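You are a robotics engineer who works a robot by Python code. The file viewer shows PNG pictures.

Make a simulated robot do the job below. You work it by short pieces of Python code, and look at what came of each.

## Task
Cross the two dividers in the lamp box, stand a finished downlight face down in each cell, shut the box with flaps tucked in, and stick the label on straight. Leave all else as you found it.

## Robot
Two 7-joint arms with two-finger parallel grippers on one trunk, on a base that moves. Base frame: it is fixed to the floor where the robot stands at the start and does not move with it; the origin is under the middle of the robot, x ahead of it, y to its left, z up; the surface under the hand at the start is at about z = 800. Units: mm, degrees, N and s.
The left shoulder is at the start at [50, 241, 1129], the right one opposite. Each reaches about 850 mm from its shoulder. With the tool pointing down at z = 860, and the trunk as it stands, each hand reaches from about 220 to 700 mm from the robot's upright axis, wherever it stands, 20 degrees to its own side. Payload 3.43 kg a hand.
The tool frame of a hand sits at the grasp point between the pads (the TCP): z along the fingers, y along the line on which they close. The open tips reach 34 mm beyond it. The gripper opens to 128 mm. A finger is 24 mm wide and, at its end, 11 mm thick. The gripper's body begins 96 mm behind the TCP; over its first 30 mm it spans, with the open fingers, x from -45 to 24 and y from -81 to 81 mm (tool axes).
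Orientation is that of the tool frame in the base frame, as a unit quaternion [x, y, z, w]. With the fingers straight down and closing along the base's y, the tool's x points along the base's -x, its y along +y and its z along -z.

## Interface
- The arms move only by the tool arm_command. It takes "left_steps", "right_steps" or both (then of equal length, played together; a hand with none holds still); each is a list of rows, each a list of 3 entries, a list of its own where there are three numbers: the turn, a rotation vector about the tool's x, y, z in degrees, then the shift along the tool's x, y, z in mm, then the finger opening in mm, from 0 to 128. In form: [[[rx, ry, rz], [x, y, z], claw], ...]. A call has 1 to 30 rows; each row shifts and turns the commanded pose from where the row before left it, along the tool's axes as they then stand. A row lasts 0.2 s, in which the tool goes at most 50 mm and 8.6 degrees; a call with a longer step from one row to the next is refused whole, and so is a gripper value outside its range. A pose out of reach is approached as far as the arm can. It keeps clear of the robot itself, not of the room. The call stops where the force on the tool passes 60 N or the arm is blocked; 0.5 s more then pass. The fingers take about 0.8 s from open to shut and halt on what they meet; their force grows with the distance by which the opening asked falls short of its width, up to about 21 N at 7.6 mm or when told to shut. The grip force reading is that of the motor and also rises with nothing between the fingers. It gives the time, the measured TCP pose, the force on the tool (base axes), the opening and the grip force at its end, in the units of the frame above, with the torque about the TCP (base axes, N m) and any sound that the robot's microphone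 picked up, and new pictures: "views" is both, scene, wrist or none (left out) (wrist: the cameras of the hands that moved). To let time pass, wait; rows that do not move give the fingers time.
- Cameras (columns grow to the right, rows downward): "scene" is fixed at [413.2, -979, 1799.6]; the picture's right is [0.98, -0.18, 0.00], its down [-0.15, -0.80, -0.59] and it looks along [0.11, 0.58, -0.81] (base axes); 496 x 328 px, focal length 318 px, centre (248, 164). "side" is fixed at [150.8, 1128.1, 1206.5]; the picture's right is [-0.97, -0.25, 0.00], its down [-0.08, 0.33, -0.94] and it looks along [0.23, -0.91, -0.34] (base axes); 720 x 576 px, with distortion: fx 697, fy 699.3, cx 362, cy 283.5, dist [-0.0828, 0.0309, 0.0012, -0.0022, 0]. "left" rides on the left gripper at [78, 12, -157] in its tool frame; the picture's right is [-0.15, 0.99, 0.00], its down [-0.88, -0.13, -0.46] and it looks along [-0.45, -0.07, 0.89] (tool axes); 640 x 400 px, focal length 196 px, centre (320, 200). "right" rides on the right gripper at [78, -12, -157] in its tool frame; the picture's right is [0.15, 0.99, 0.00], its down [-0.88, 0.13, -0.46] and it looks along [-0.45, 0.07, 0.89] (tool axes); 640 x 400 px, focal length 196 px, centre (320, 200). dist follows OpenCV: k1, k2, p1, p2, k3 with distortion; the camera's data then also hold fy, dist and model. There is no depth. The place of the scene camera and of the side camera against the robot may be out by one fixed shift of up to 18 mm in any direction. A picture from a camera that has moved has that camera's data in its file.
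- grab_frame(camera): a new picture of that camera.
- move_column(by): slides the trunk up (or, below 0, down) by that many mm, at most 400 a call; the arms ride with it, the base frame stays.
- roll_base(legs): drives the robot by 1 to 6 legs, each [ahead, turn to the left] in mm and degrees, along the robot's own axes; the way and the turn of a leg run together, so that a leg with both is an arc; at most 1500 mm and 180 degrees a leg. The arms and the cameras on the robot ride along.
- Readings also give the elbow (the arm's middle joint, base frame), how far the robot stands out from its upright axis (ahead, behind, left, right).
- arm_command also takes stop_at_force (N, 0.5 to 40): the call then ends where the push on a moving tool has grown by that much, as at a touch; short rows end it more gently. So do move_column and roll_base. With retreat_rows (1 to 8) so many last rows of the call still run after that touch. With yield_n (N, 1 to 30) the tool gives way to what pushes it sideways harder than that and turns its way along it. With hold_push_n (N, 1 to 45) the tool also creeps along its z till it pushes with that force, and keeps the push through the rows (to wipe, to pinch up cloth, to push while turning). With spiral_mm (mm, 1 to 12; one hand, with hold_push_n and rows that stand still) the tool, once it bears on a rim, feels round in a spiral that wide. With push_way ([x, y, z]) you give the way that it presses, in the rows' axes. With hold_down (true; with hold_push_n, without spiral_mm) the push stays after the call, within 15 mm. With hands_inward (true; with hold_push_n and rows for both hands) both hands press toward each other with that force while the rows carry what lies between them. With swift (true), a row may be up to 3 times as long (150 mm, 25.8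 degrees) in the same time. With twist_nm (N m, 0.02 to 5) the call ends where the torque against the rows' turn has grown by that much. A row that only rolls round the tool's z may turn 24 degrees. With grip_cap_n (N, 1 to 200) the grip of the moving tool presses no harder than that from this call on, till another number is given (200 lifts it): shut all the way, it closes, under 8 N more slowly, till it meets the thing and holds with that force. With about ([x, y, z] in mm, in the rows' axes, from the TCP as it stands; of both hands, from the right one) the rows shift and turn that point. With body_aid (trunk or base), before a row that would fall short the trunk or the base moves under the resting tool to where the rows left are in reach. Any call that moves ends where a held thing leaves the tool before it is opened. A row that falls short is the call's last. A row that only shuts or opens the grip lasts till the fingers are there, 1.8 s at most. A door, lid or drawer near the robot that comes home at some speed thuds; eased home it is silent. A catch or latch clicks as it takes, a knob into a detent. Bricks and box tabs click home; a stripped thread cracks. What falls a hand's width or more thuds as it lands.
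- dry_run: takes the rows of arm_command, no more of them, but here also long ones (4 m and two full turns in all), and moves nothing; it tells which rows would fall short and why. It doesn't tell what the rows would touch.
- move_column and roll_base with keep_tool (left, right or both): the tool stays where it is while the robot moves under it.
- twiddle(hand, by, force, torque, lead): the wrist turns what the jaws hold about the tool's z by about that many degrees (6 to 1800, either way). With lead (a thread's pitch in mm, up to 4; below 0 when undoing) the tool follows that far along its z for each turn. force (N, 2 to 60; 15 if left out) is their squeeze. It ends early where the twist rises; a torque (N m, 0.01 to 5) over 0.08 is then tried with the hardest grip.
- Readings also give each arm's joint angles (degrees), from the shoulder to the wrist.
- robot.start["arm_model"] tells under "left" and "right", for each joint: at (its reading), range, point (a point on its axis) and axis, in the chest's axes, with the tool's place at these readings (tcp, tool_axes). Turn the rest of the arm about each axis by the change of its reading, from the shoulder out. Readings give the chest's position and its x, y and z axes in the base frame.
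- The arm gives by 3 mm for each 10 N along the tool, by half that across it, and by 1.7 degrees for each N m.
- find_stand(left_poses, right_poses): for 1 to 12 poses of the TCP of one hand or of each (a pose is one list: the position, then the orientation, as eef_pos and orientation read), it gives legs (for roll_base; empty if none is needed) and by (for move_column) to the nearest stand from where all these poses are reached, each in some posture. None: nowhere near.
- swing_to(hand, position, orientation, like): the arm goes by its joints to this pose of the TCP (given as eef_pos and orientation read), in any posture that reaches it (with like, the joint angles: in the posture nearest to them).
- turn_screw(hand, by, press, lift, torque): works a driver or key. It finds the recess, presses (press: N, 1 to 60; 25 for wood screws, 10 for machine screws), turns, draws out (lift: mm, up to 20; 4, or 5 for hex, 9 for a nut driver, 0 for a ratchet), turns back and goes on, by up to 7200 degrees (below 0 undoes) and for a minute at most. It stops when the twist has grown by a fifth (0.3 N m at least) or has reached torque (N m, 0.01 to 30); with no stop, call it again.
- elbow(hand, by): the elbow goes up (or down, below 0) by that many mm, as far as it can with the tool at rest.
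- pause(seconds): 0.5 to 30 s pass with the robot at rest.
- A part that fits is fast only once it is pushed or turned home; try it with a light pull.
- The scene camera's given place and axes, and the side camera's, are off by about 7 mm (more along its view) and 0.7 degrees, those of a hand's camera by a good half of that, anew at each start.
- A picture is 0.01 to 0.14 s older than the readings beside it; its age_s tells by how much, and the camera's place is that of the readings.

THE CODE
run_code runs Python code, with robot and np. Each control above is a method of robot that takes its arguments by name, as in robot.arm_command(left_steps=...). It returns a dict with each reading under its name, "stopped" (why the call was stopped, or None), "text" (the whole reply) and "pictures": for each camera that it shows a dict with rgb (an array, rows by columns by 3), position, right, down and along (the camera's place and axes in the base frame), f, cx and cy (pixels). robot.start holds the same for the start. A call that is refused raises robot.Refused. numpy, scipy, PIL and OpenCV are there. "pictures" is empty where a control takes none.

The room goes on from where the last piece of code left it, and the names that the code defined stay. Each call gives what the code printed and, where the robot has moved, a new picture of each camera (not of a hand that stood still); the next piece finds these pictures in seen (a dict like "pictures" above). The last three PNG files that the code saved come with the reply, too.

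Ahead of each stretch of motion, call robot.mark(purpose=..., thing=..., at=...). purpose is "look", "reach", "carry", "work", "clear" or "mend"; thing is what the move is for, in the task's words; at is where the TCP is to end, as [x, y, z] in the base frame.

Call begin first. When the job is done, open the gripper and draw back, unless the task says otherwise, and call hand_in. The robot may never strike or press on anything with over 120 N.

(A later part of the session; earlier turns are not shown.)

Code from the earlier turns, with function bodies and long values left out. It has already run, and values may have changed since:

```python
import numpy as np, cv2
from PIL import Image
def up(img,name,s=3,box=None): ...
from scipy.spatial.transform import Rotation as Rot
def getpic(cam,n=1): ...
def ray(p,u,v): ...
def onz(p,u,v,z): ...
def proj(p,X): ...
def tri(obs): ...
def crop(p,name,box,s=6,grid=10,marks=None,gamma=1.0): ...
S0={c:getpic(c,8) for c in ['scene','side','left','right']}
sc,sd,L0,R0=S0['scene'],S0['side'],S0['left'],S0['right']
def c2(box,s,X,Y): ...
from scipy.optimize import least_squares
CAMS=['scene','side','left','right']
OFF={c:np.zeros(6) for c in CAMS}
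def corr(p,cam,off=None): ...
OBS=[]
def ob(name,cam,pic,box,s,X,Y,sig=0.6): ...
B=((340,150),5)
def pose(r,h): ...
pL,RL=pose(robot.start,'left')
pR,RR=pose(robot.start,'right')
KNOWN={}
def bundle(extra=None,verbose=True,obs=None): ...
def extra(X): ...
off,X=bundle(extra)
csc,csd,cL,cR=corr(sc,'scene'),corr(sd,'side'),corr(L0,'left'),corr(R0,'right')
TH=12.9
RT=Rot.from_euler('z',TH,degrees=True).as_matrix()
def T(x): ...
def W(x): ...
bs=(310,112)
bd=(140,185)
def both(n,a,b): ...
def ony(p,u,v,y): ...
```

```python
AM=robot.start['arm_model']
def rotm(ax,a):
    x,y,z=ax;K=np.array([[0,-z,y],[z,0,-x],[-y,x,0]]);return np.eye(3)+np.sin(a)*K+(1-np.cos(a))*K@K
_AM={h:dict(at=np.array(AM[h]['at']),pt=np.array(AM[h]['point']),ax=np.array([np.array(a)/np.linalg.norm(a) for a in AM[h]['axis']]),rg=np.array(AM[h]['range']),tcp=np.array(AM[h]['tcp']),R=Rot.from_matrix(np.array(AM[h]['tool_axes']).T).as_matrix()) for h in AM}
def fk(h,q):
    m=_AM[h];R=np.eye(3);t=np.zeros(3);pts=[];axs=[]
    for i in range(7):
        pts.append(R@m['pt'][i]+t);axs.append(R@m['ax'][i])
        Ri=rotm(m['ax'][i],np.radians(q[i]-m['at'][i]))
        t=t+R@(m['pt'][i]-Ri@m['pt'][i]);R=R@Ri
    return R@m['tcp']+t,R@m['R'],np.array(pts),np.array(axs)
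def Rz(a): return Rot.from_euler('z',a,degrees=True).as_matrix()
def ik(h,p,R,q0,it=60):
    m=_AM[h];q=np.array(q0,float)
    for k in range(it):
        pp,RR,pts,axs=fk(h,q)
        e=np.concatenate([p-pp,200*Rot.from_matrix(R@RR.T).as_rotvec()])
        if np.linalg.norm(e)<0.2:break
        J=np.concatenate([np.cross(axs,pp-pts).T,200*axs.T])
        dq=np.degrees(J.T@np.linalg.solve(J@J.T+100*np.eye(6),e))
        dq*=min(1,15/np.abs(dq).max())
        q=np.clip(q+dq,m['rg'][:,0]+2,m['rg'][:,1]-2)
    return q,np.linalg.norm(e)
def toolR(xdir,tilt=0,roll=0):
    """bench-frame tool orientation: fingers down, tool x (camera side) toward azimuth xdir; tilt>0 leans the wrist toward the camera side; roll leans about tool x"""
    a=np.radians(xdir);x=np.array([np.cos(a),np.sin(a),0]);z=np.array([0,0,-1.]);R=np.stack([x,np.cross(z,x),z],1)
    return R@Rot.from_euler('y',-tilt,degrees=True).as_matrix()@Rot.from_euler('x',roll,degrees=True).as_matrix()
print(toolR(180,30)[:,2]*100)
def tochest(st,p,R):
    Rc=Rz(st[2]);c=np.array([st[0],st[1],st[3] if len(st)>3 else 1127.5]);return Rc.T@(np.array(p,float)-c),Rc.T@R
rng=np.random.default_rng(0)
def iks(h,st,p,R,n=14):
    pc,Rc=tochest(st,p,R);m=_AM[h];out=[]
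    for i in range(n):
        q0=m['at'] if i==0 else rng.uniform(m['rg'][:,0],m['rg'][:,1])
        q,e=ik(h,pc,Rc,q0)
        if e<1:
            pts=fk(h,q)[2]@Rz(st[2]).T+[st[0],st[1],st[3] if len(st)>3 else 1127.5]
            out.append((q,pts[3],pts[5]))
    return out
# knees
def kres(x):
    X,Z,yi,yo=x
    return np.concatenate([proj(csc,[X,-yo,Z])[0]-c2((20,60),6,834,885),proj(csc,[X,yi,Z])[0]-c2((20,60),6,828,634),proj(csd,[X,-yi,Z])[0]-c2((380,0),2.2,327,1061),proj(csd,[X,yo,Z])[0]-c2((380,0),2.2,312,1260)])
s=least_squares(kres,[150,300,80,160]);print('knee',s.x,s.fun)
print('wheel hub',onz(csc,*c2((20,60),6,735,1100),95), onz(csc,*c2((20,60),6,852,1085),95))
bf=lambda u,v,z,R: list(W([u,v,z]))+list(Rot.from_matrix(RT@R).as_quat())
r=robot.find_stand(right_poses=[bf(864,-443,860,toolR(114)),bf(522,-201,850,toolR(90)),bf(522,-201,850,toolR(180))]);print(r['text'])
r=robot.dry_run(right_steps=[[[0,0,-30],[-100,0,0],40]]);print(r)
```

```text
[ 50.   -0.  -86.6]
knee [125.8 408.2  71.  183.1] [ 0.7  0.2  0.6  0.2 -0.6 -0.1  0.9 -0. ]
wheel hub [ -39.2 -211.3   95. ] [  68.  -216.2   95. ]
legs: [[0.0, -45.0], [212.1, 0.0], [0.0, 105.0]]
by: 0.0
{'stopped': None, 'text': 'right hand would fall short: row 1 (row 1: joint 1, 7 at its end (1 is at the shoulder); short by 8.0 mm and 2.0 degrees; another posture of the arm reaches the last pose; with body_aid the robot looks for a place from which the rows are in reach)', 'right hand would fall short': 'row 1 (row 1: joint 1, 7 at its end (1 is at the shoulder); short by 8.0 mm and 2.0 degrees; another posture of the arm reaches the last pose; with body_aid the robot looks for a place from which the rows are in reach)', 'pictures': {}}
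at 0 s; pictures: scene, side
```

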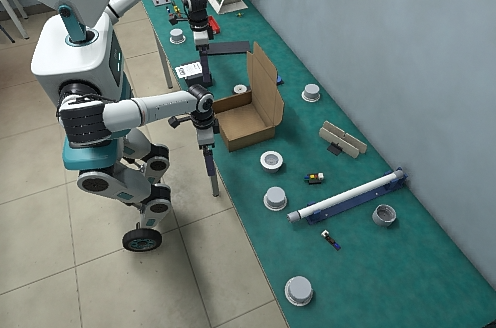

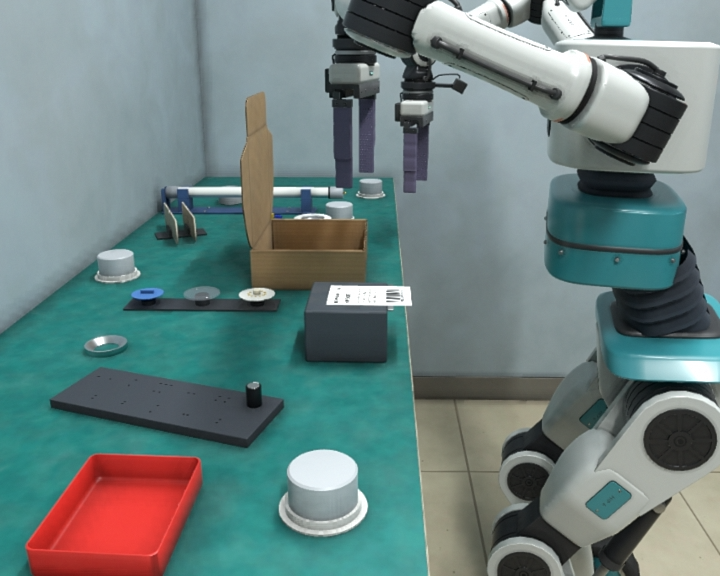

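```python
def lidpts():
    P=[]
    for v in np.arange(-360,-40,8.):
        d=abs(v+201.5)
        top=1120 if d<92 else (1059 if d<104 else 1059-(d-104)*0.47)
        for z in np.arange(top,870,-10): P.append([619,v,z])
    return np.array(P)
LID=lidpts()
def segd(P,a,b):
    d=b-a;t=np.clip((P-a)@d/(d@d),0,1);return np.linalg.norm(P-a-t[:,None]*d,axis=1).min()
def margin(h,q): m=_AM[h]['rg'];return np.minimum(q-m[:,0],m[:,1]-q).min()
TG=[('right','far',[864,-443,865],toolR(114)),('right','near',[828,-460,865],toolR(114)),('right','boxlong',[522,-201,865],toolR(90)),('right','boxshort',[522,-201,865],toolR(180)),
('right','d1',[425,-882,850],toolR(130)),('right','d2',[496,-578,850],toolR(160)),('right','d3',[882,-155,845],toolR(215,28)),('right','RR',[569,-255,850],toolR(180,25)),('right','RL',[569,-148,850],toolR(180,28)),('right','FR',[475,-255,850],toolR(180)),
('left','d4',[451,508,850],toolR(240,25)),('left','RL',[569,-148,850],toolR(180,25)),('left','FL',[475,-148,850],toolR(180,0)),('left','FL25',[475,-148,850],toolR(180,25))]
for st in [(190,-330,25),(190,-280,25),(185,-260,20)]:
    print(st)
    for h,n,p,R in TG:
        sol=iks(h,st,p,R)
        sh=Rz(st[2])@[50,241*(1 if h=='left' else -1),0]+[st[0],st[1],1128]
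        w=np.array(p)-236*R[:,2]
        sol=[s for s in sol if s[1][2]>1000]
        sol.sort(key=lambda s:-margin(h,s[0]))
        print(' ',h,n,'dist %.0f'%np.linalg.norm(w-sh),len(sol),*([sol[0][0].round(),sol[0][1].round(),'lid %.0f'%min(segd(LID,sh,sol[0][1]),segd(LID,sol[0][1],sol[0][2]))] if sol else []))
```

```text
(190, -330, 25)
  right far dist 534 8 [ 105.  -11.  123.   66. -117.  -70.   46.] [ 590. -360. 1194.] lid 103
  right near dist 496 9 [ 85.  56. -87.  79. -93.  88. -66.] [ 613. -670. 1111.] lid 229
  right boxlong dist 376 1 [  76.   19.  -81.  112. -101.   99.   26.] [ 636. -476. 1060.] lid 50
  right boxshort dist 376 5 [ 103.   16. -108.  112.   97.  -72.  117.] [ 635. -465. 1190.] lid 57
  right d1 dist 368 6 [ 96.  46.  96. 114.  91.  79.  95.] [ 618. -659. 1146.] lid 291
  right d2 dist 172 0
  right d3 dist 554 1 [ 105.    7. -145.   57.  -58.   34. -150.] [ 623. -425. 1193.] lid 91
  right RR dist 309 1 [  99.   19. -112.  127. -113.   87.  -45.] [ 641. -479. 1168.] lid 99
  right RL dist 404 2 [ 106.   -2. -116.  105.   77.  -79.  134.] [ 596. -373. 1203.] lid 77
  right FR dist 308 2 [  67.   23.  -79.  127. -106.  104.  -55.] [ 627. -505. 1018.] lid 70
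  left d4 dist 581 6 [ 67.  56. -56.  44.  63. -67.  20.] [ 188.  209. 1066.] lid 474
  left RL dist 347 2 [  98.   20. -110.  118. -118.   66.  -98.] [ 363.  117. 1160.] lid 150
  left FL dist 349 3 [ 113.   15. -121.  118.  101.  -59.   69.] [ 364.   87. 1237.] lid 144
  left FL25 dist 257 2 [ 120.   12. -130.  138.   55.  -52.  112.] [ 358.   71. 1269.] lid 244
(190, -280, 25)
  right far dist 529 5 [ 104.   52. -120.   68.  106.  -76.  103.] [ 618. -603. 1168.] lid 227
  right near dist 492 6 [ 104.   61. -115.   80.  -81.   78.  -72.] [ 597. -644. 1159.] lid 225
  right boxlong dist 334 0
  right boxshort dist 334 1 [ 132.    7. -137.  121.  119.  -40.  107.] [ 564. -398. 1324.] lid 92
  right d1 dist 416 5 [ 77.  52. 101. 102.  98.  91. 101.] [ 600. -637. 1083.] lid 256
  right d2 dist 193 0
  right d3 dist 528 3 [  86.   29.  -98.   68. -106.   56. -144.] [ 647. -477. 1106.] lid 99
  right RR dist 266 3 [  99.   28. -113.  136. -116.   89.  -44.] [ 646. -477. 1163.] lid 96
  right RL dist 358 3 [ 109.    4. -119.  116. -105.   77.  -41.] [ 607. -354. 1219.] lid 76
  right FR dist 265 2 [ 115.   24. -123.  136.  -89.   59.  -50.] [ 626. -464. 1241.] lid 101
  left d4 dist 538 6 [ 52.  59. -38.  64.  53. -75.  31.] [ 152.  256. 1035.] lid 491
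  left RL dist 358 2 [  99.   11. -110.  116. -117.   67.  -91.] [ 394.  124. 1168.] lid 150
  left FL dist 361 3 [ 106.    9. -112.  115.  -83.   66. -104.] [ 391.  115. 1205.] lid 144
  left FL25 dist 272 1 [ 100.   12. -112.  135. -123.   74.  -75.] [ 388.  131. 1175.] lid 242
(185, -260, 20)
  right far dist 551 7 [ 91.  46. -98.  59. -86.  84. -81.] [ 602. -588. 1129.] lid 208
  right near dist 514 6 [ 91.  55. -97.  73. -88.  84. -76.] [ 581. -629. 1129.] lid 215
  right boxlong dist 340 3 [ 91.  26. -96. 120. -92.  85.  24.] [ 625. -482. 1129.] lid 61
  right boxshort dist 340 4 [  97.   25. -102.  120.   91.  -79.  114.] [ 623. -478. 1159.] lid 61
  right d1 dist 429 8 [ -49.  131.  -89.   98. -115.  -55.  -69.] [ 532. -654. 1251.] lid 319
  right d2 dist 216 0
  right d3 dist 544 3 [ 103.   14. -135.   62.  110.  -36.   28.] [ 617. -427. 1183.] lid 88
  right RR dist 272 4 [  87.   31. -103.  135. -122.   96.  -55.] [ 622. -510. 1111.] lid 93
  right RL dist 359 4 [  68.   11.  -85.  116. -135.  113.  -66.] [ 598. -411. 1014.] lid 43
  right FR dist 271 0
  left d4 dist 509 7 [  98.   76. -113.   75. -102.   57. -135.] [ 138.  294. 1134.] lid 479
  left RL dist 352 3 [ 100.   11. -111.  117. -117.   69.  -86.] [ 421.  129. 1172.] lid 150
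  left FL dist 354 4 [ 85.  15. -94. 117. -96.  87. -98.] [ 413.  146. 1101.] lid 144
  left FL25 dist 269 1 [ 101.   11. -113.  135. -122.   75.  -68.] [ 421.  126. 1179.] lid 235
at 0 s; pictures: none, as the robot has not moved
```

```python
ST={'r':robot.start}
def upd(r):
    if 'left_eef_pos' in r: ST['r']=r
    return r
def cur(h):
    p,R=pose(ST['r'],h);return T(p),RT.T@R
def stand():
    r=ST['r'];c=T(r['chest position']);ax=np.array(r['chest axes'])[0]
    return (c[0],c[1],r['robot x, y, heading'][2]-TH,c[2])
def show(hs=('left','right')):
    r=ST['r']
    print('t',r['t'],'stopped:',r['stopped'],'stand',np.round(stand(),1))
    for h in hs:
        p,R=cur(h)
        print(h,'p',p,'z',np.round(R[:,2],3).tolist(),'x',np.round(R[:,0],3).tolist(),'w',r[h+'_width'],'gf',r[h+'_finger_force'],'F',T(r[h+'_force']),'M',r[h+'_moment'],'q',r[h+'_joint angles'],'el',T(r[h+'_elbow']))
    for l in r['text'].split('\n'):
        if not any(l.startswith(k) for k in('t:','left_','right_','trunk','robot x','stands','chest')): print('>>',l)
from scipy.spatial.transform import Slerp
def path(p0,R0_,w0,wps,step=40,rstep=7.5,blend=25,ease=True,n=None):
    """wps: list of (p,R,w). returns list of poses per row, corners rounded, speed eased"""
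    Ps=[np.array(p0,float)];Rs=[R0_];Ws=[w0]
    for p,R,w in wps:
        Ps.append(np.array(p,float) if p is not None else Ps[-1]);Rs.append(R if R is not None else Rs[-1]);Ws.append(w if w is not None else Ws[-1])
    L=[max(np.linalg.norm(Ps[i+1]-Ps[i])/step,np.degrees(Rot.from_matrix(Rs[i].T@Rs[i+1]).magnitude())/rstep,1e-3) for i in range(len(Ps)-1)]
    S=np.concatenate([[0],np.cumsum(L)]);tot=S[-1]
    sl=Slerp(S,Rot.from_matrix(np.array(Rs)));Ps=np.array(Ps)
    P=lambda s:np.array([np.interp(s,S,Ps[:,k]) for k in range(3)])
    N=int(np.ceil(tot+(1.6 if ease else 0))) if n is None else n
    N=max(N,1)
    v=np.ones(N)
    if ease and N>=4: v[0]=.5;v[-1]=.3;v[-2]=.7
    ss=np.cumsum(v)/v.sum()*tot
    out=[]
    for s in ss:
        s=min(s,tot);b=min(blend/step,s,tot-s)
        p=np.mean([P(s+b*k) for k in np.linspace(-1,1,9)],0)
        out.append((p,sl(s).as_matrix(),float(np.interp(s,S,Ws))))
    return out
def torows(p,R,poses):
    rows=[]
    for q,Q,w in poses:
        rows.append([np.degrees(Rot.from_matrix(R.T@Q).as_rotvec()).round(4).tolist(),(R.T@(q-p)).round(3).tolist(),round(float(np.clip(w,0,128)),2)]);p,R=q,Q
    return rows
GW={'left':128,'right':128}
def plan(h,wps,**k):
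    p,R=cur(h);return torows(p,R,path(p,R,GW[h],wps,**k))
def run(left=None,right=None,dry=False,quiet=False,**kw):
    a={}
    n=max(len(left or []),len(right or []))
    for h,rows in(('left',left),('right',right)):
        if rows: a[h+'_steps']=rows+[[[0,0,0],[0,0,0],rows[-1][2]]]*(n-len(rows))
    if dry:
        r=robot.dry_run(**a);print('dry',n,r['text']);return r
    r=upd(robot.arm_command(**a,**kw))
    for h,rows in(('left',left),('right',right)):
        if rows: GW[h]=rows[-1][2]
    if not quiet: show([h for h,rows in(('left',left),('right',right)) if rows])
    return r
def mark(purpose,thing,at): robot.mark(purpose=purpose,thing=thing,at=[float(x) for x in W(at)])
def iksw(h,st,p,R,sw,q0):
    """IK with elbow swivel sw (deg; 0=elbow straight out sideways, 90=up)"""
    pc,Rc=tochest(st,p,R);m=_AM[h];sh=m['pt'][1];w=pc-236*Rc[:,2];d=w-sh;D=np.linalg.norm(d);d/=D
    upv=np.array([0,0,1.])-d*d[2];upv/=np.linalg.norm(upv);out=np.cross(upv,d)*(1 if h=='left' else -1)
    a=(310.6**2-300.7**2+D*D)/(2*D);rr=np.sqrt(max(310.6**2-a*a,0));el=sh+a*d+rr*(np.cos(np.radians(sw))*out+np.sin(np.radians(sw))*upv)
    def res(q):
        pp,RR,pts,_=fk(h,q);return np.concatenate([pp-pc,200*Rot.from_matrix(Rc@RR.T).as_rotvec(),0.05*(pts[3]-el)])
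    s=least_squares(res,np.clip(q0,m['rg'][:,0]+1,m['rg'][:,1]-1),bounds=(m['rg'][:,0],m['rg'][:,1]))
    return s.x,np.linalg.norm(s.fun[:6]),Rz(st[2])@fk(h,s.x)[2][3]+[st[0],st[1],st[3] if len(st)>3 else 1127.5]
SA=(175,-260,20)
for sw in(0,20,40):
  for n,p,R in [('pre',[782,-465,980],toolR(114)),('far',[855,-425,865],toolR(114)),('boxlong',[522,-201,865],toolR(90)),('boxshort',[522,-201,865],toolR(180)),('d2',[496,-578,850],toolR(160)),('d1',[425,-882,850],toolR(130)),('d3',[882,-155,845],toolR(215,28)),('RR',[569,-255,850],toolR(180,25))]:
    q,e,el=iksw('right',SA,p,R,sw,[100,40,-110,80,-90,80,-70]);print(sw,n,q.round(),round(e,1),el.round())
lrows=plan('left',[(T([300,330,1020]),toolR(220-TH),100)])
run(left=lrows,dry=True)
for u,v in [(496,292),(440,225),(380,152),(330,95),(274,30)]:
    img=sc['rgb'].astype(float); row=img[v,:,0]; k=np.arange(u-12,min(u+12,495)); g=np.diff(row)[k-0] if k[-1]<495 else None
    j=k[np.argmax(g)]+0.5; print('wall',j,T(onz(csc,j,v,801)))
```

```text
0 pre [106.  59. -97.  82. -83.  98. -71.] 0.0 [ 551. -653. 1173.]
0 far [ 87.  44. -89.  58. -91.  88. -80.] 0.0 [ 596. -577. 1114.]
0 boxlong [ 87.  27. -93. 118. -94.  88.  22.] 0.0 [ 614. -487. 1114.]
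0 boxshort [ 87.  27. -93. 118. -94.  88. -68.] 0.0 [ 614. -487. 1114.]
0 d2 [  97.  120. -106.  144. -100.   87. -115.] 1.8 [ 273. -778. 1104.]
0 d1 [  95.  142.  -97.   98.  -94.   86. -154.] 0.0 [ 159. -743. 1106.]
0 d3 [  83.   21.  -91.   58. -106.   58. -154.] 0.0 [ 613. -458. 1090.]
0 RR [  83.   33.  -98.  133. -124.   98.  -59.] 0.0 [ 609. -520. 1093.]
20 pre [ 127.   54. -130.   82.  -68.   85.  -74.] 0.0 [ 539. -642. 1235.]
20 far [  99.   42. -115.   58.  -74.   78.  -81.] 0.0 [ 597. -569. 1159.]
20 boxlong [ 106.   23. -111.  118.  -84.   70.   21.] 0.0 [ 607. -472. 1199.]
20 boxshort [ 106.   23. -111.  118.  -84.   70.  -69.] 0.0 [ 607. -472. 1199.]
20 d2 [  59.  119.  -79.  144.  -95.   68. -112.] 1.8 [ 297. -772. 1199.]
20 d1 [  76.  140.  -98.   98.  -81.   71. -154.] 0.0 [ 174. -746. 1180.]
20 d3 [  93.   19. -112.   58.  -89.   48. -152.] 0.0 [ 614. -448. 1134.]
20 RR [ 103.   27. -117.  133. -116.   82.  -50.] 0.0 [ 609. -493. 1184.]
40 pre [ 136.   48. -147.   82.  -58.   77.  -78.] 0.1 [ 533. -623. 1272.]
40 far [ 109.   36. -139.   58.  -55.   69.  -86.] 0.0 [ 597. -546. 1198.]
40 boxlong [ 121.   15. -127.  118.  -72.   53.   17.] 0.0 [ 576. -440. 1275.]
40 boxshort [ 121.   15. -127.  118.  -72.   53.  -73.] 0.0 [ 576. -440. 1275.]
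40 d2 [  26.  126.  -58.  144.  -90.   49. -111.] 1.8 [ 335. -737. 1283.]
40 d1 [  56.  137.  -99.   98.  -66.   57. -159.] 0.0 [ 211. -742. 1244.]
40 d3 [ 101.   14. -132.   58.  -70.   38. -155.] 0.0 [ 609. -425. 1173.]
40 RR [ 119.   17. -132.  133. -111.   65.  -42.] 0.0 [ 583. -449. 1263.]
dry 10 every row is in reach
wall 493.5 [  956.5 -1117.7   801. ]
wall 439.5 [ 963.6 -885.8  801. ]
wall 377.5 [ 962.3 -546.7  801. ]
wall 318.5 [ 916.9 -171.6  801. ]
wall 274.5 [962.1 372.7 801. ]
at 0 s; pictures: scene, side
```

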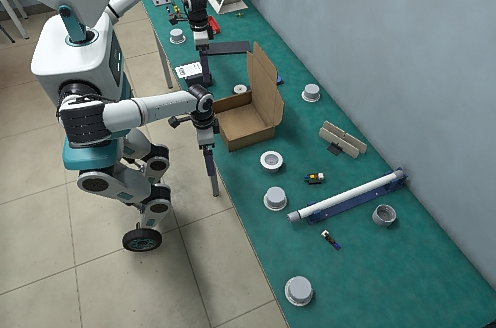

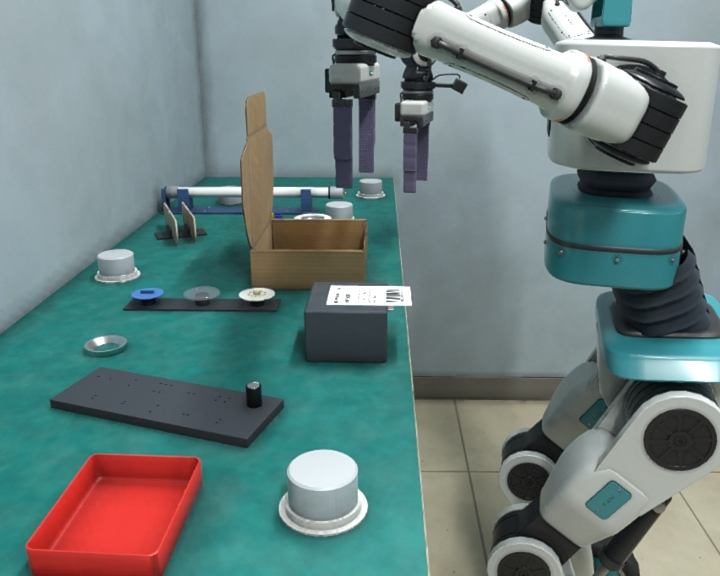

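```python
q0=np.array(robot.start['right_joint angles']);
st0=(0,0,-TH)
pt=T([500,-400,985]);Rt=toolR(94-TH)
q1,e,el=iksw('right',st0,pt,Rt,20,[120,55,-120,82,-72,88,-73]);print(q1,e,el)
for s in np.linspace(0,1,11):
    p,R,pts,_=fk('right',q0+(q1-q0)*s);print(p+[0,0,1128],R[:,2]*100,pts[3])
def drive(st,legs):
    u,v,h=st[:3];out=[]
    for a,t in legs:
        for i in range(10):
            hm=np.radians(h+t/20);u+=a/10*np.cos(hm);v+=a/10*np.sin(hm);h+=t/10;out.append((u,v,h))
    return out
def dres(x): 
    e=drive(st0,[[0,-60],[x[0],0],[x[1],92.9]])[-1];return [e[0]-175,e[1]+248]
x=least_squares(dres,[200,150]).x;print(x)
for u,v,h in drive(st0,[[0,-60],[x[0],0],[x[1],92.9]])[9::2]:
    f=lambda a:(Rz(h)@[*a,0])[:2]+[u,v]
    print(np.array([u,v,h]),'Lhand',f([300,330]),'Rhand',f([500,-400]),'Lknee',f([181,183]),'Lwheel',f([70,240]))
```

```text
[ 128.1   53.9 -130.5   82.1  -67.7   85.4  -74.5] 0.00019270465403296323 [  98.3 -517.7 1237.6]
[ 405.4 -318.   955.5] [  -0.1    0.  -100. ] [ 170.  -469.7  172.8]
[ 402.2 -397.5  977. ] [  7.1   2.8 -99.7] [ 111.  -498.6  162.8]
[ 387.  -450.5  975.8] [ 12.2  10.3 -98.7] [  65.8 -521.8  132.3]
[ 375.7 -473.2  955.4] [ 15.4  21.  -96.6] [  41.1 -538.5   89.4]
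[ 377.2 -467.8  927. ] [ 16.   32.6 -93.2] [  39.8 -548.4   44.3]
[ 391.5 -441.9  902.5] [ 13.5  42.3 -89.6] [  59.9 -551.5    7.3]
[ 413.3 -406.8  889.1] [  8.1  47.4 -87.7] [  95.6 -548.1  -13.3]
[ 437.2 -375.5  889.3] [  1.6  45.9 -88.8] [ 138.1 -538.8  -12.3]
[ 460.5 -359.5  903.3] [ -3.   37.  -92.9] [ 177.5 -524.2   11.3]
[ 482.5 -366.9  933.5] [ -3.6  21.1 -97.7] [ 204.3 -505.3   54.2]
[ 500.  -400.   985.5] [  -0.   -0. -100.] [ 211.3 -482.7  110.1]
[198.8 145.4]
[  0.    0.  -72.9] Lhand [ 403.6 -189.7] Rhand [-235.3 -595.5] Lknee [ 228.1 -119.2] Lwheel [250.    3.7]
[ 11.7 -38.  -72.9] Lhand [ 415.3 -227.7] Rhand [-223.6 -633.5] Lknee [ 239.8 -157.2] Lwheel [261.7 -34.3]
[ 23.4 -76.  -72.9] Lhand [ 427.  -265.7] Rhand [-211.9 -671.5] Lknee [ 251.5 -195.2] Lwheel [273.4 -72.3]
[  35.1 -114.   -72.9] Lhand [ 438.7 -303.7] Rhand [-200.2 -709.5] Lknee [ 263.2 -233.2] Lwheel [ 285.  -110.3]
[  46.8 -152.   -72.9] Lhand [ 450.4 -341.7] Rhand [-188.5 -747.5] Lknee [ 274.9 -271.2] Lwheel [ 296.7 -148.4]
[  58.5 -190.   -72.9] Lhand [ 462.1 -379.7] Rhand [-176.8 -785.5] Lknee [ 286.6 -309.2] Lwheel [ 308.4 -186.4]
[  71.3 -216.   -54.3] Lhand [ 514.4 -267.2] Rhand [  38.1 -855.4] Lknee [ 325.6 -256.3] Lwheel [ 307.1 -132.9]
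[  91.8 -236.5  -35.7] Lhand [ 528.1 -143.9] Rhand [ 264.  -853.2] Lknee [ 345.6 -193.7] Lwheel [288.8 -82.6]
[ 117.8 -249.4  -17.2] Lhand [501.8 -22.6] Rhand [ 477.5 -779.1] Lknee [ 344.7 -128. ] Lwheel [255.5 -40.8]
[ 146.5 -253.4    1.4] Lhand [438.2  83.9] Rhand [ 656.3 -640.9] Lknee [322.9 -66. ] Lwheel [210.5 -11.7]
[ 175. -248.   20.] Lhand [344.  164.7] Rhand [ 781.7 -452.9] Lknee [282.5 -14.1] Lwheel [158.7   1.5]
at 0 s; pictures: none, as the robot has not moved
```

```python
tp=T([275,330,1025]);tR=toolR(220-TH)
mark('clear','left hand out of the way of the box lid',tp)
r=run(left=plan('left',[(tp,tR,100)]))
print(cur('left')[0]-tp,np.degrees(Rot.from_matrix(tR.T@cur('left')[1]).as_rotvec()))
mark('reach','divider',pt)
r=upd(robot.swing_to(hand='right',position=W(pt).tolist(),orientation=Rot.from_matrix(RT@Rt).as_quat().tolist(),like=q1.tolist()))
show()
```

```text
t 2.5 stopped: None stand [  -0.1    0.4  -12.6 1128.5]
left p [ 342.9  259.9 1025.2] z [0.004, 0.002, -1.0] x [-0.893, -0.45, -0.004] w 100.0 gf 0.0 F [-0.7 -0.3  0.7] M [0.01, 0.02, 0.01] q [120.2, 83.7, -89.6, 133.9, -65.8, 109.1, -86.1] el [ 216.6  512.3 1157.6]
>> left joints allow a turn about the tool's z of: [80.0, -260.0]
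[ 1.1 -0.4  0.2] [-0.  -0.3  0.4]
t 8.2 stopped: None stand [   0.5   -0.6  -12.6 1126.5]
left p [ 343.   259.8 1025.6] z [0.002, 0.0, -1.0] x [-0.888, -0.459, -0.002] w 100.0 gf 0.1 F [-1.6  1.  -0.3] M [-0.01, 0.01, 0.01] q [118.9, 83.5, -88.0, 133.7, -65.6, 109.4, -85.4] el [ 219.4  511.5 1155.2]
right p [ 397.6 -501.7  985.4] z [0.003, 0.002, -1.0] x [0.154, 0.988, 0.003] w 128.1 gf 0.1 F [-0.4  0.1 -0.4] M [-0.01, -0.01, -0.03] q [126.1, 55.0, -126.9, 82.1, -69.4, 86.9, -74.1] el [  98.6 -522.3 1231. ]
at 8 s; pictures: scene, right, left, side
```

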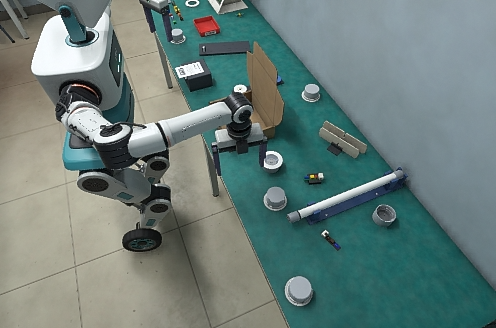

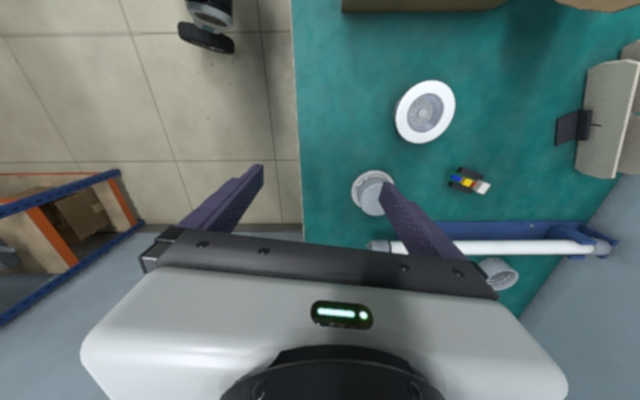

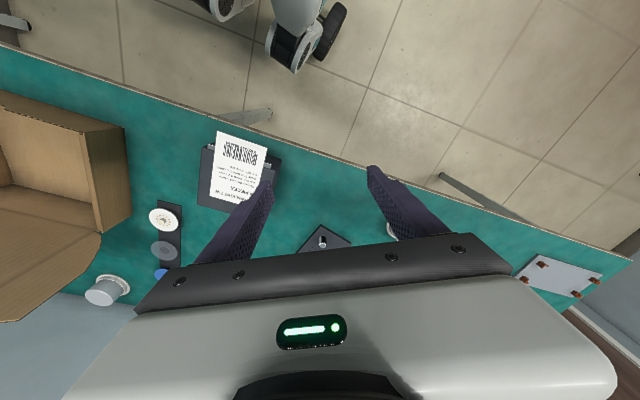

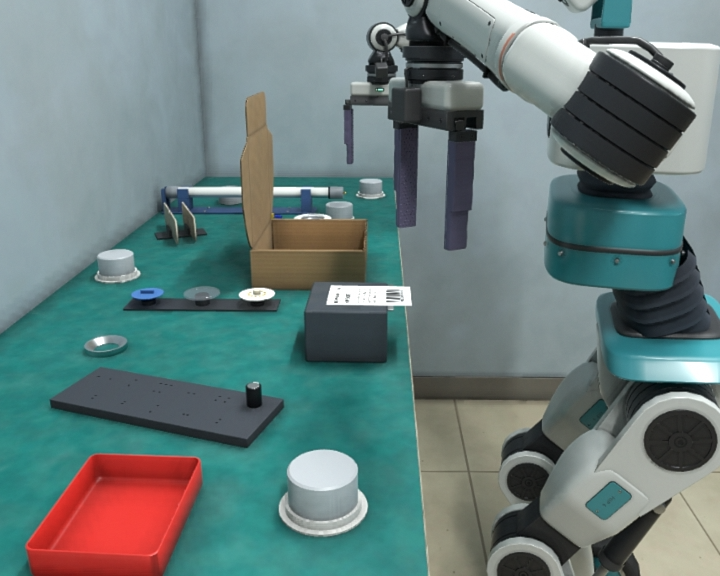

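```python
S1={c:getpic(c,6) for c in CAMS}
R1=S1['right'];L1=S1['left'];cR1=corr(R1,'right');cL1=corr(L1,'left')
print('shelf',T(onz(cR1,120,172,0)),T(onz(cR1,143,223,0)))
crop(R1,'a.png',(330,0,640,220),5,20)
crop(L1,'b.png',(0,80,300,330),5,20)
crop(S1['scene'],'c.png',(160,20,300,180),8,10)
```

```text
shelf [-837.  -801.9    0. ] [ -852.6 -1174.9     0. ]
at 8 s; pictures: a.png, b.png, c.png
```

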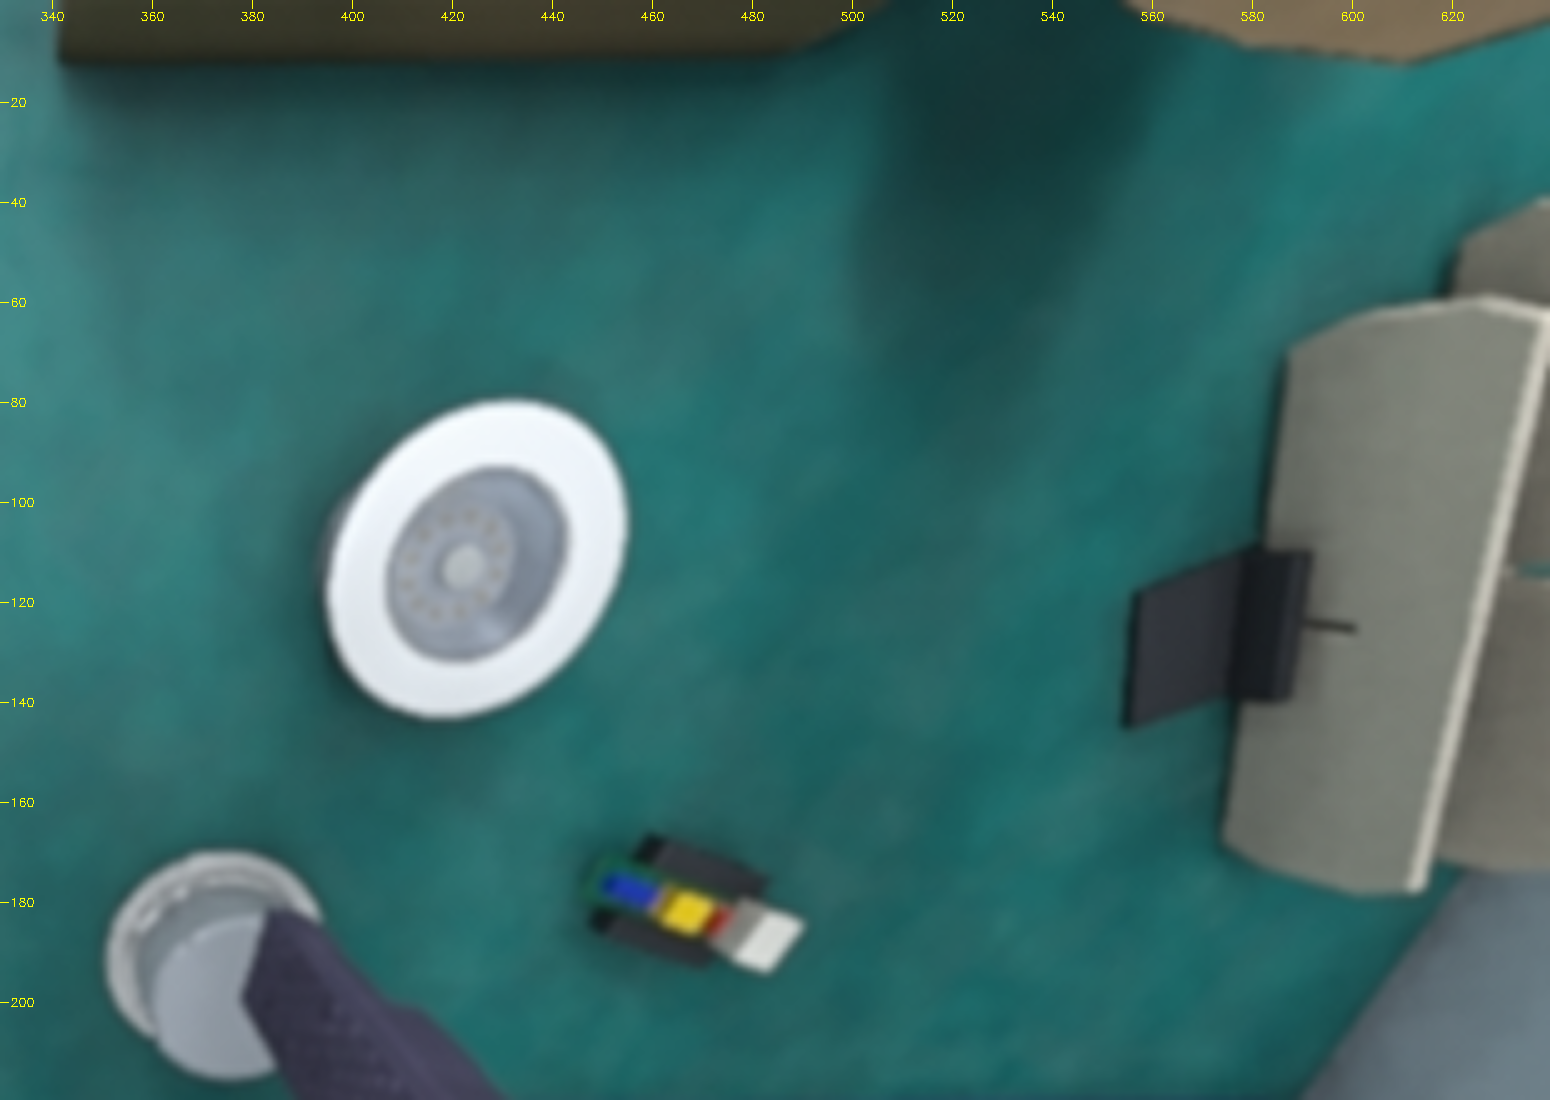

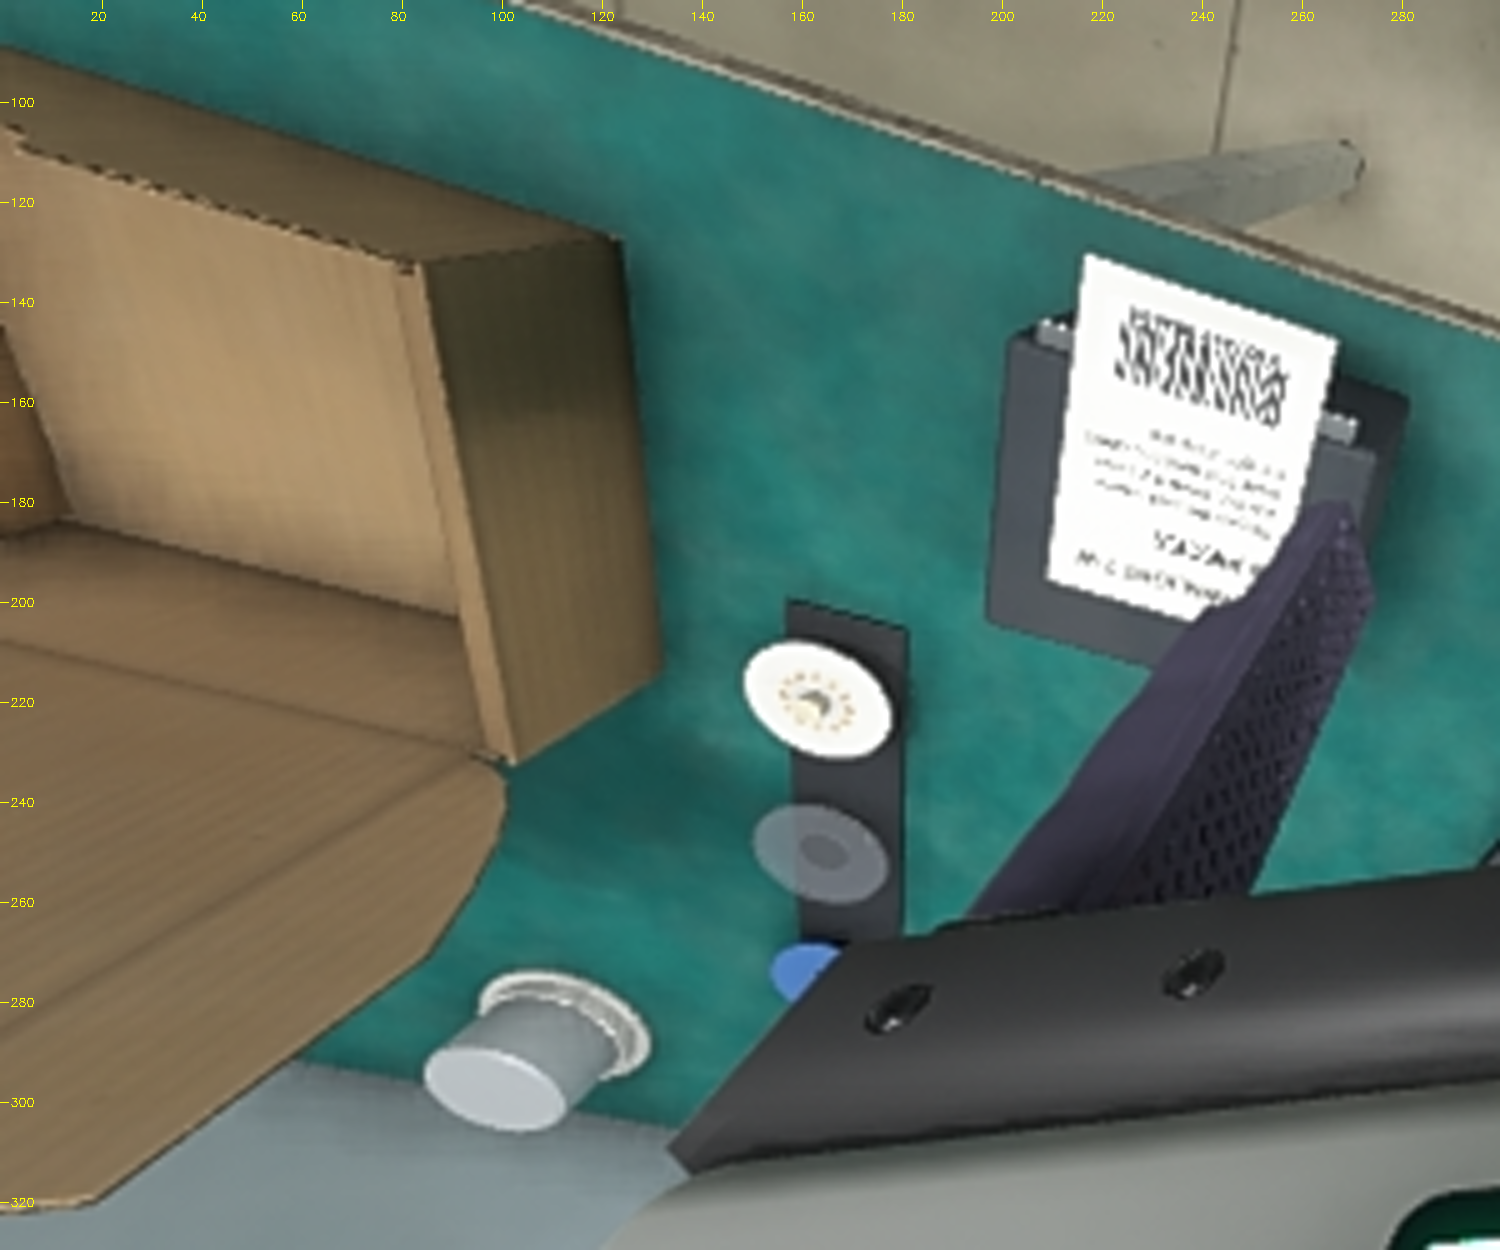

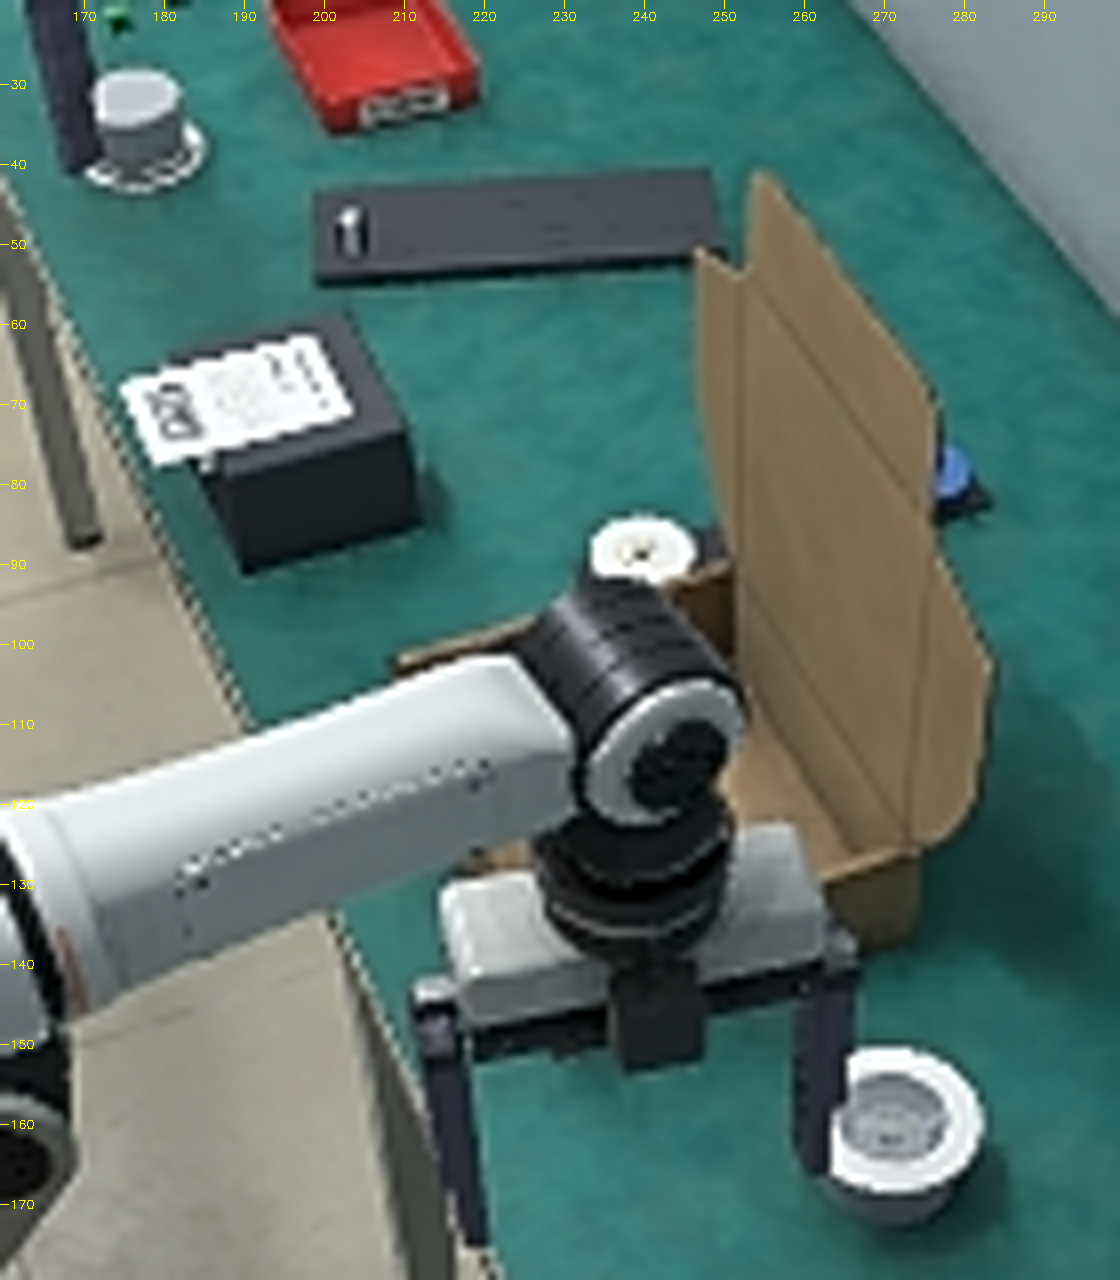

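```python
mark('reach','divider',[782,-453,985])
r=upd(robot.roll_base(legs=[[0,-60.3],[199,0],[145,92.9]]))
show()
```

```text
t 19.4 stopped: stopped in leg 2: the robot was blocked (left upper arm on something outside, left, 1.13 m up); the commanded pose is now the measured one stand [  48.5 -169.2  -73.7 1128. ]
left p [ 441.3 -343.1 1027.8] z [0.007, -0.005, -1.0] x [-0.829, 0.559, -0.008] w 100.0 gf 0.0 F [0.5 0.9 0.2] M [0.03, -0.01, -0.01] q [118.9, 83.6, -87.8, 133.8, -65.7, 109.3, -85.4] el [ 603.5 -113.7 1155. ]
right p [-198.9 -758.5  984. ] z [0.0, 0.0, -1.0] x [0.94, 0.342, 0.0] w 128.1 gf 0.0 F [ 0.4 -0.1  0.9] M [0.0, -0.01, -0.02] q [125.9, 54.9, -126.8, 82.2, -69.7, 86.9, -73.9] el [-356.9 -506.9 1229.4]
>> the left forearm leant on something, up to 42 N
>> hardest press of base, trunk or arm so far: 66 N
>> stops so far: 1
>> stopped in leg 2: the robot was blocked (left upper arm on something outside, left, 1.13 m up); the commanded pose is now the measured one
at 19 s; hardest press of base, trunk or arm so far: 66 N; pictures: scene, right, left, side
```

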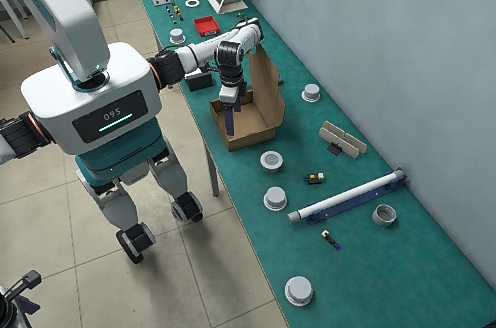

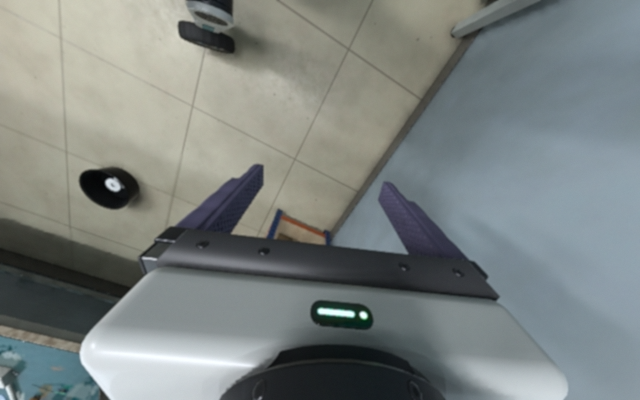

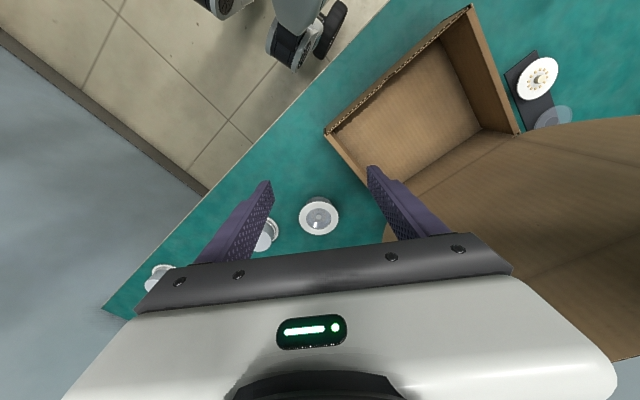

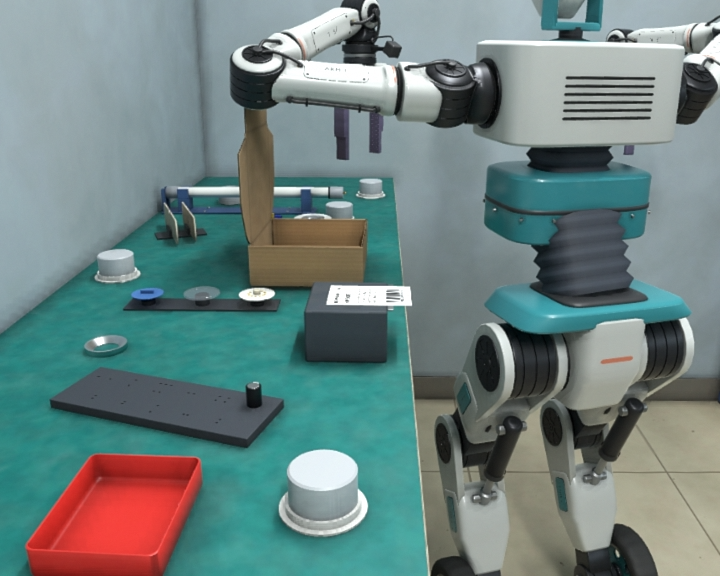

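```python
S2={c:getpic(c,6) for c in CAMS}
a=crop(S2['side'],None,(215,30,385,300),4,20);b=crop(S0['side'],None,(215,30,385,300),4,20)
Image.fromarray(np.hstack([b,a])).save('a.png')
a=crop(S2['scene'],None,(195,10,300,160),7,20);b=crop(S0['scene'],None,(195,10,300,160),7,20)
Image.fromarray(np.hstack([b,a])).save('b.png')
crop(S2['left'],'c.png',(300,0,640,240),4.5,20)
```

```text
at 19 s; hardest press of base, trunk or arm so far: 66 N; pictures: a.png, b.png, c.png
```

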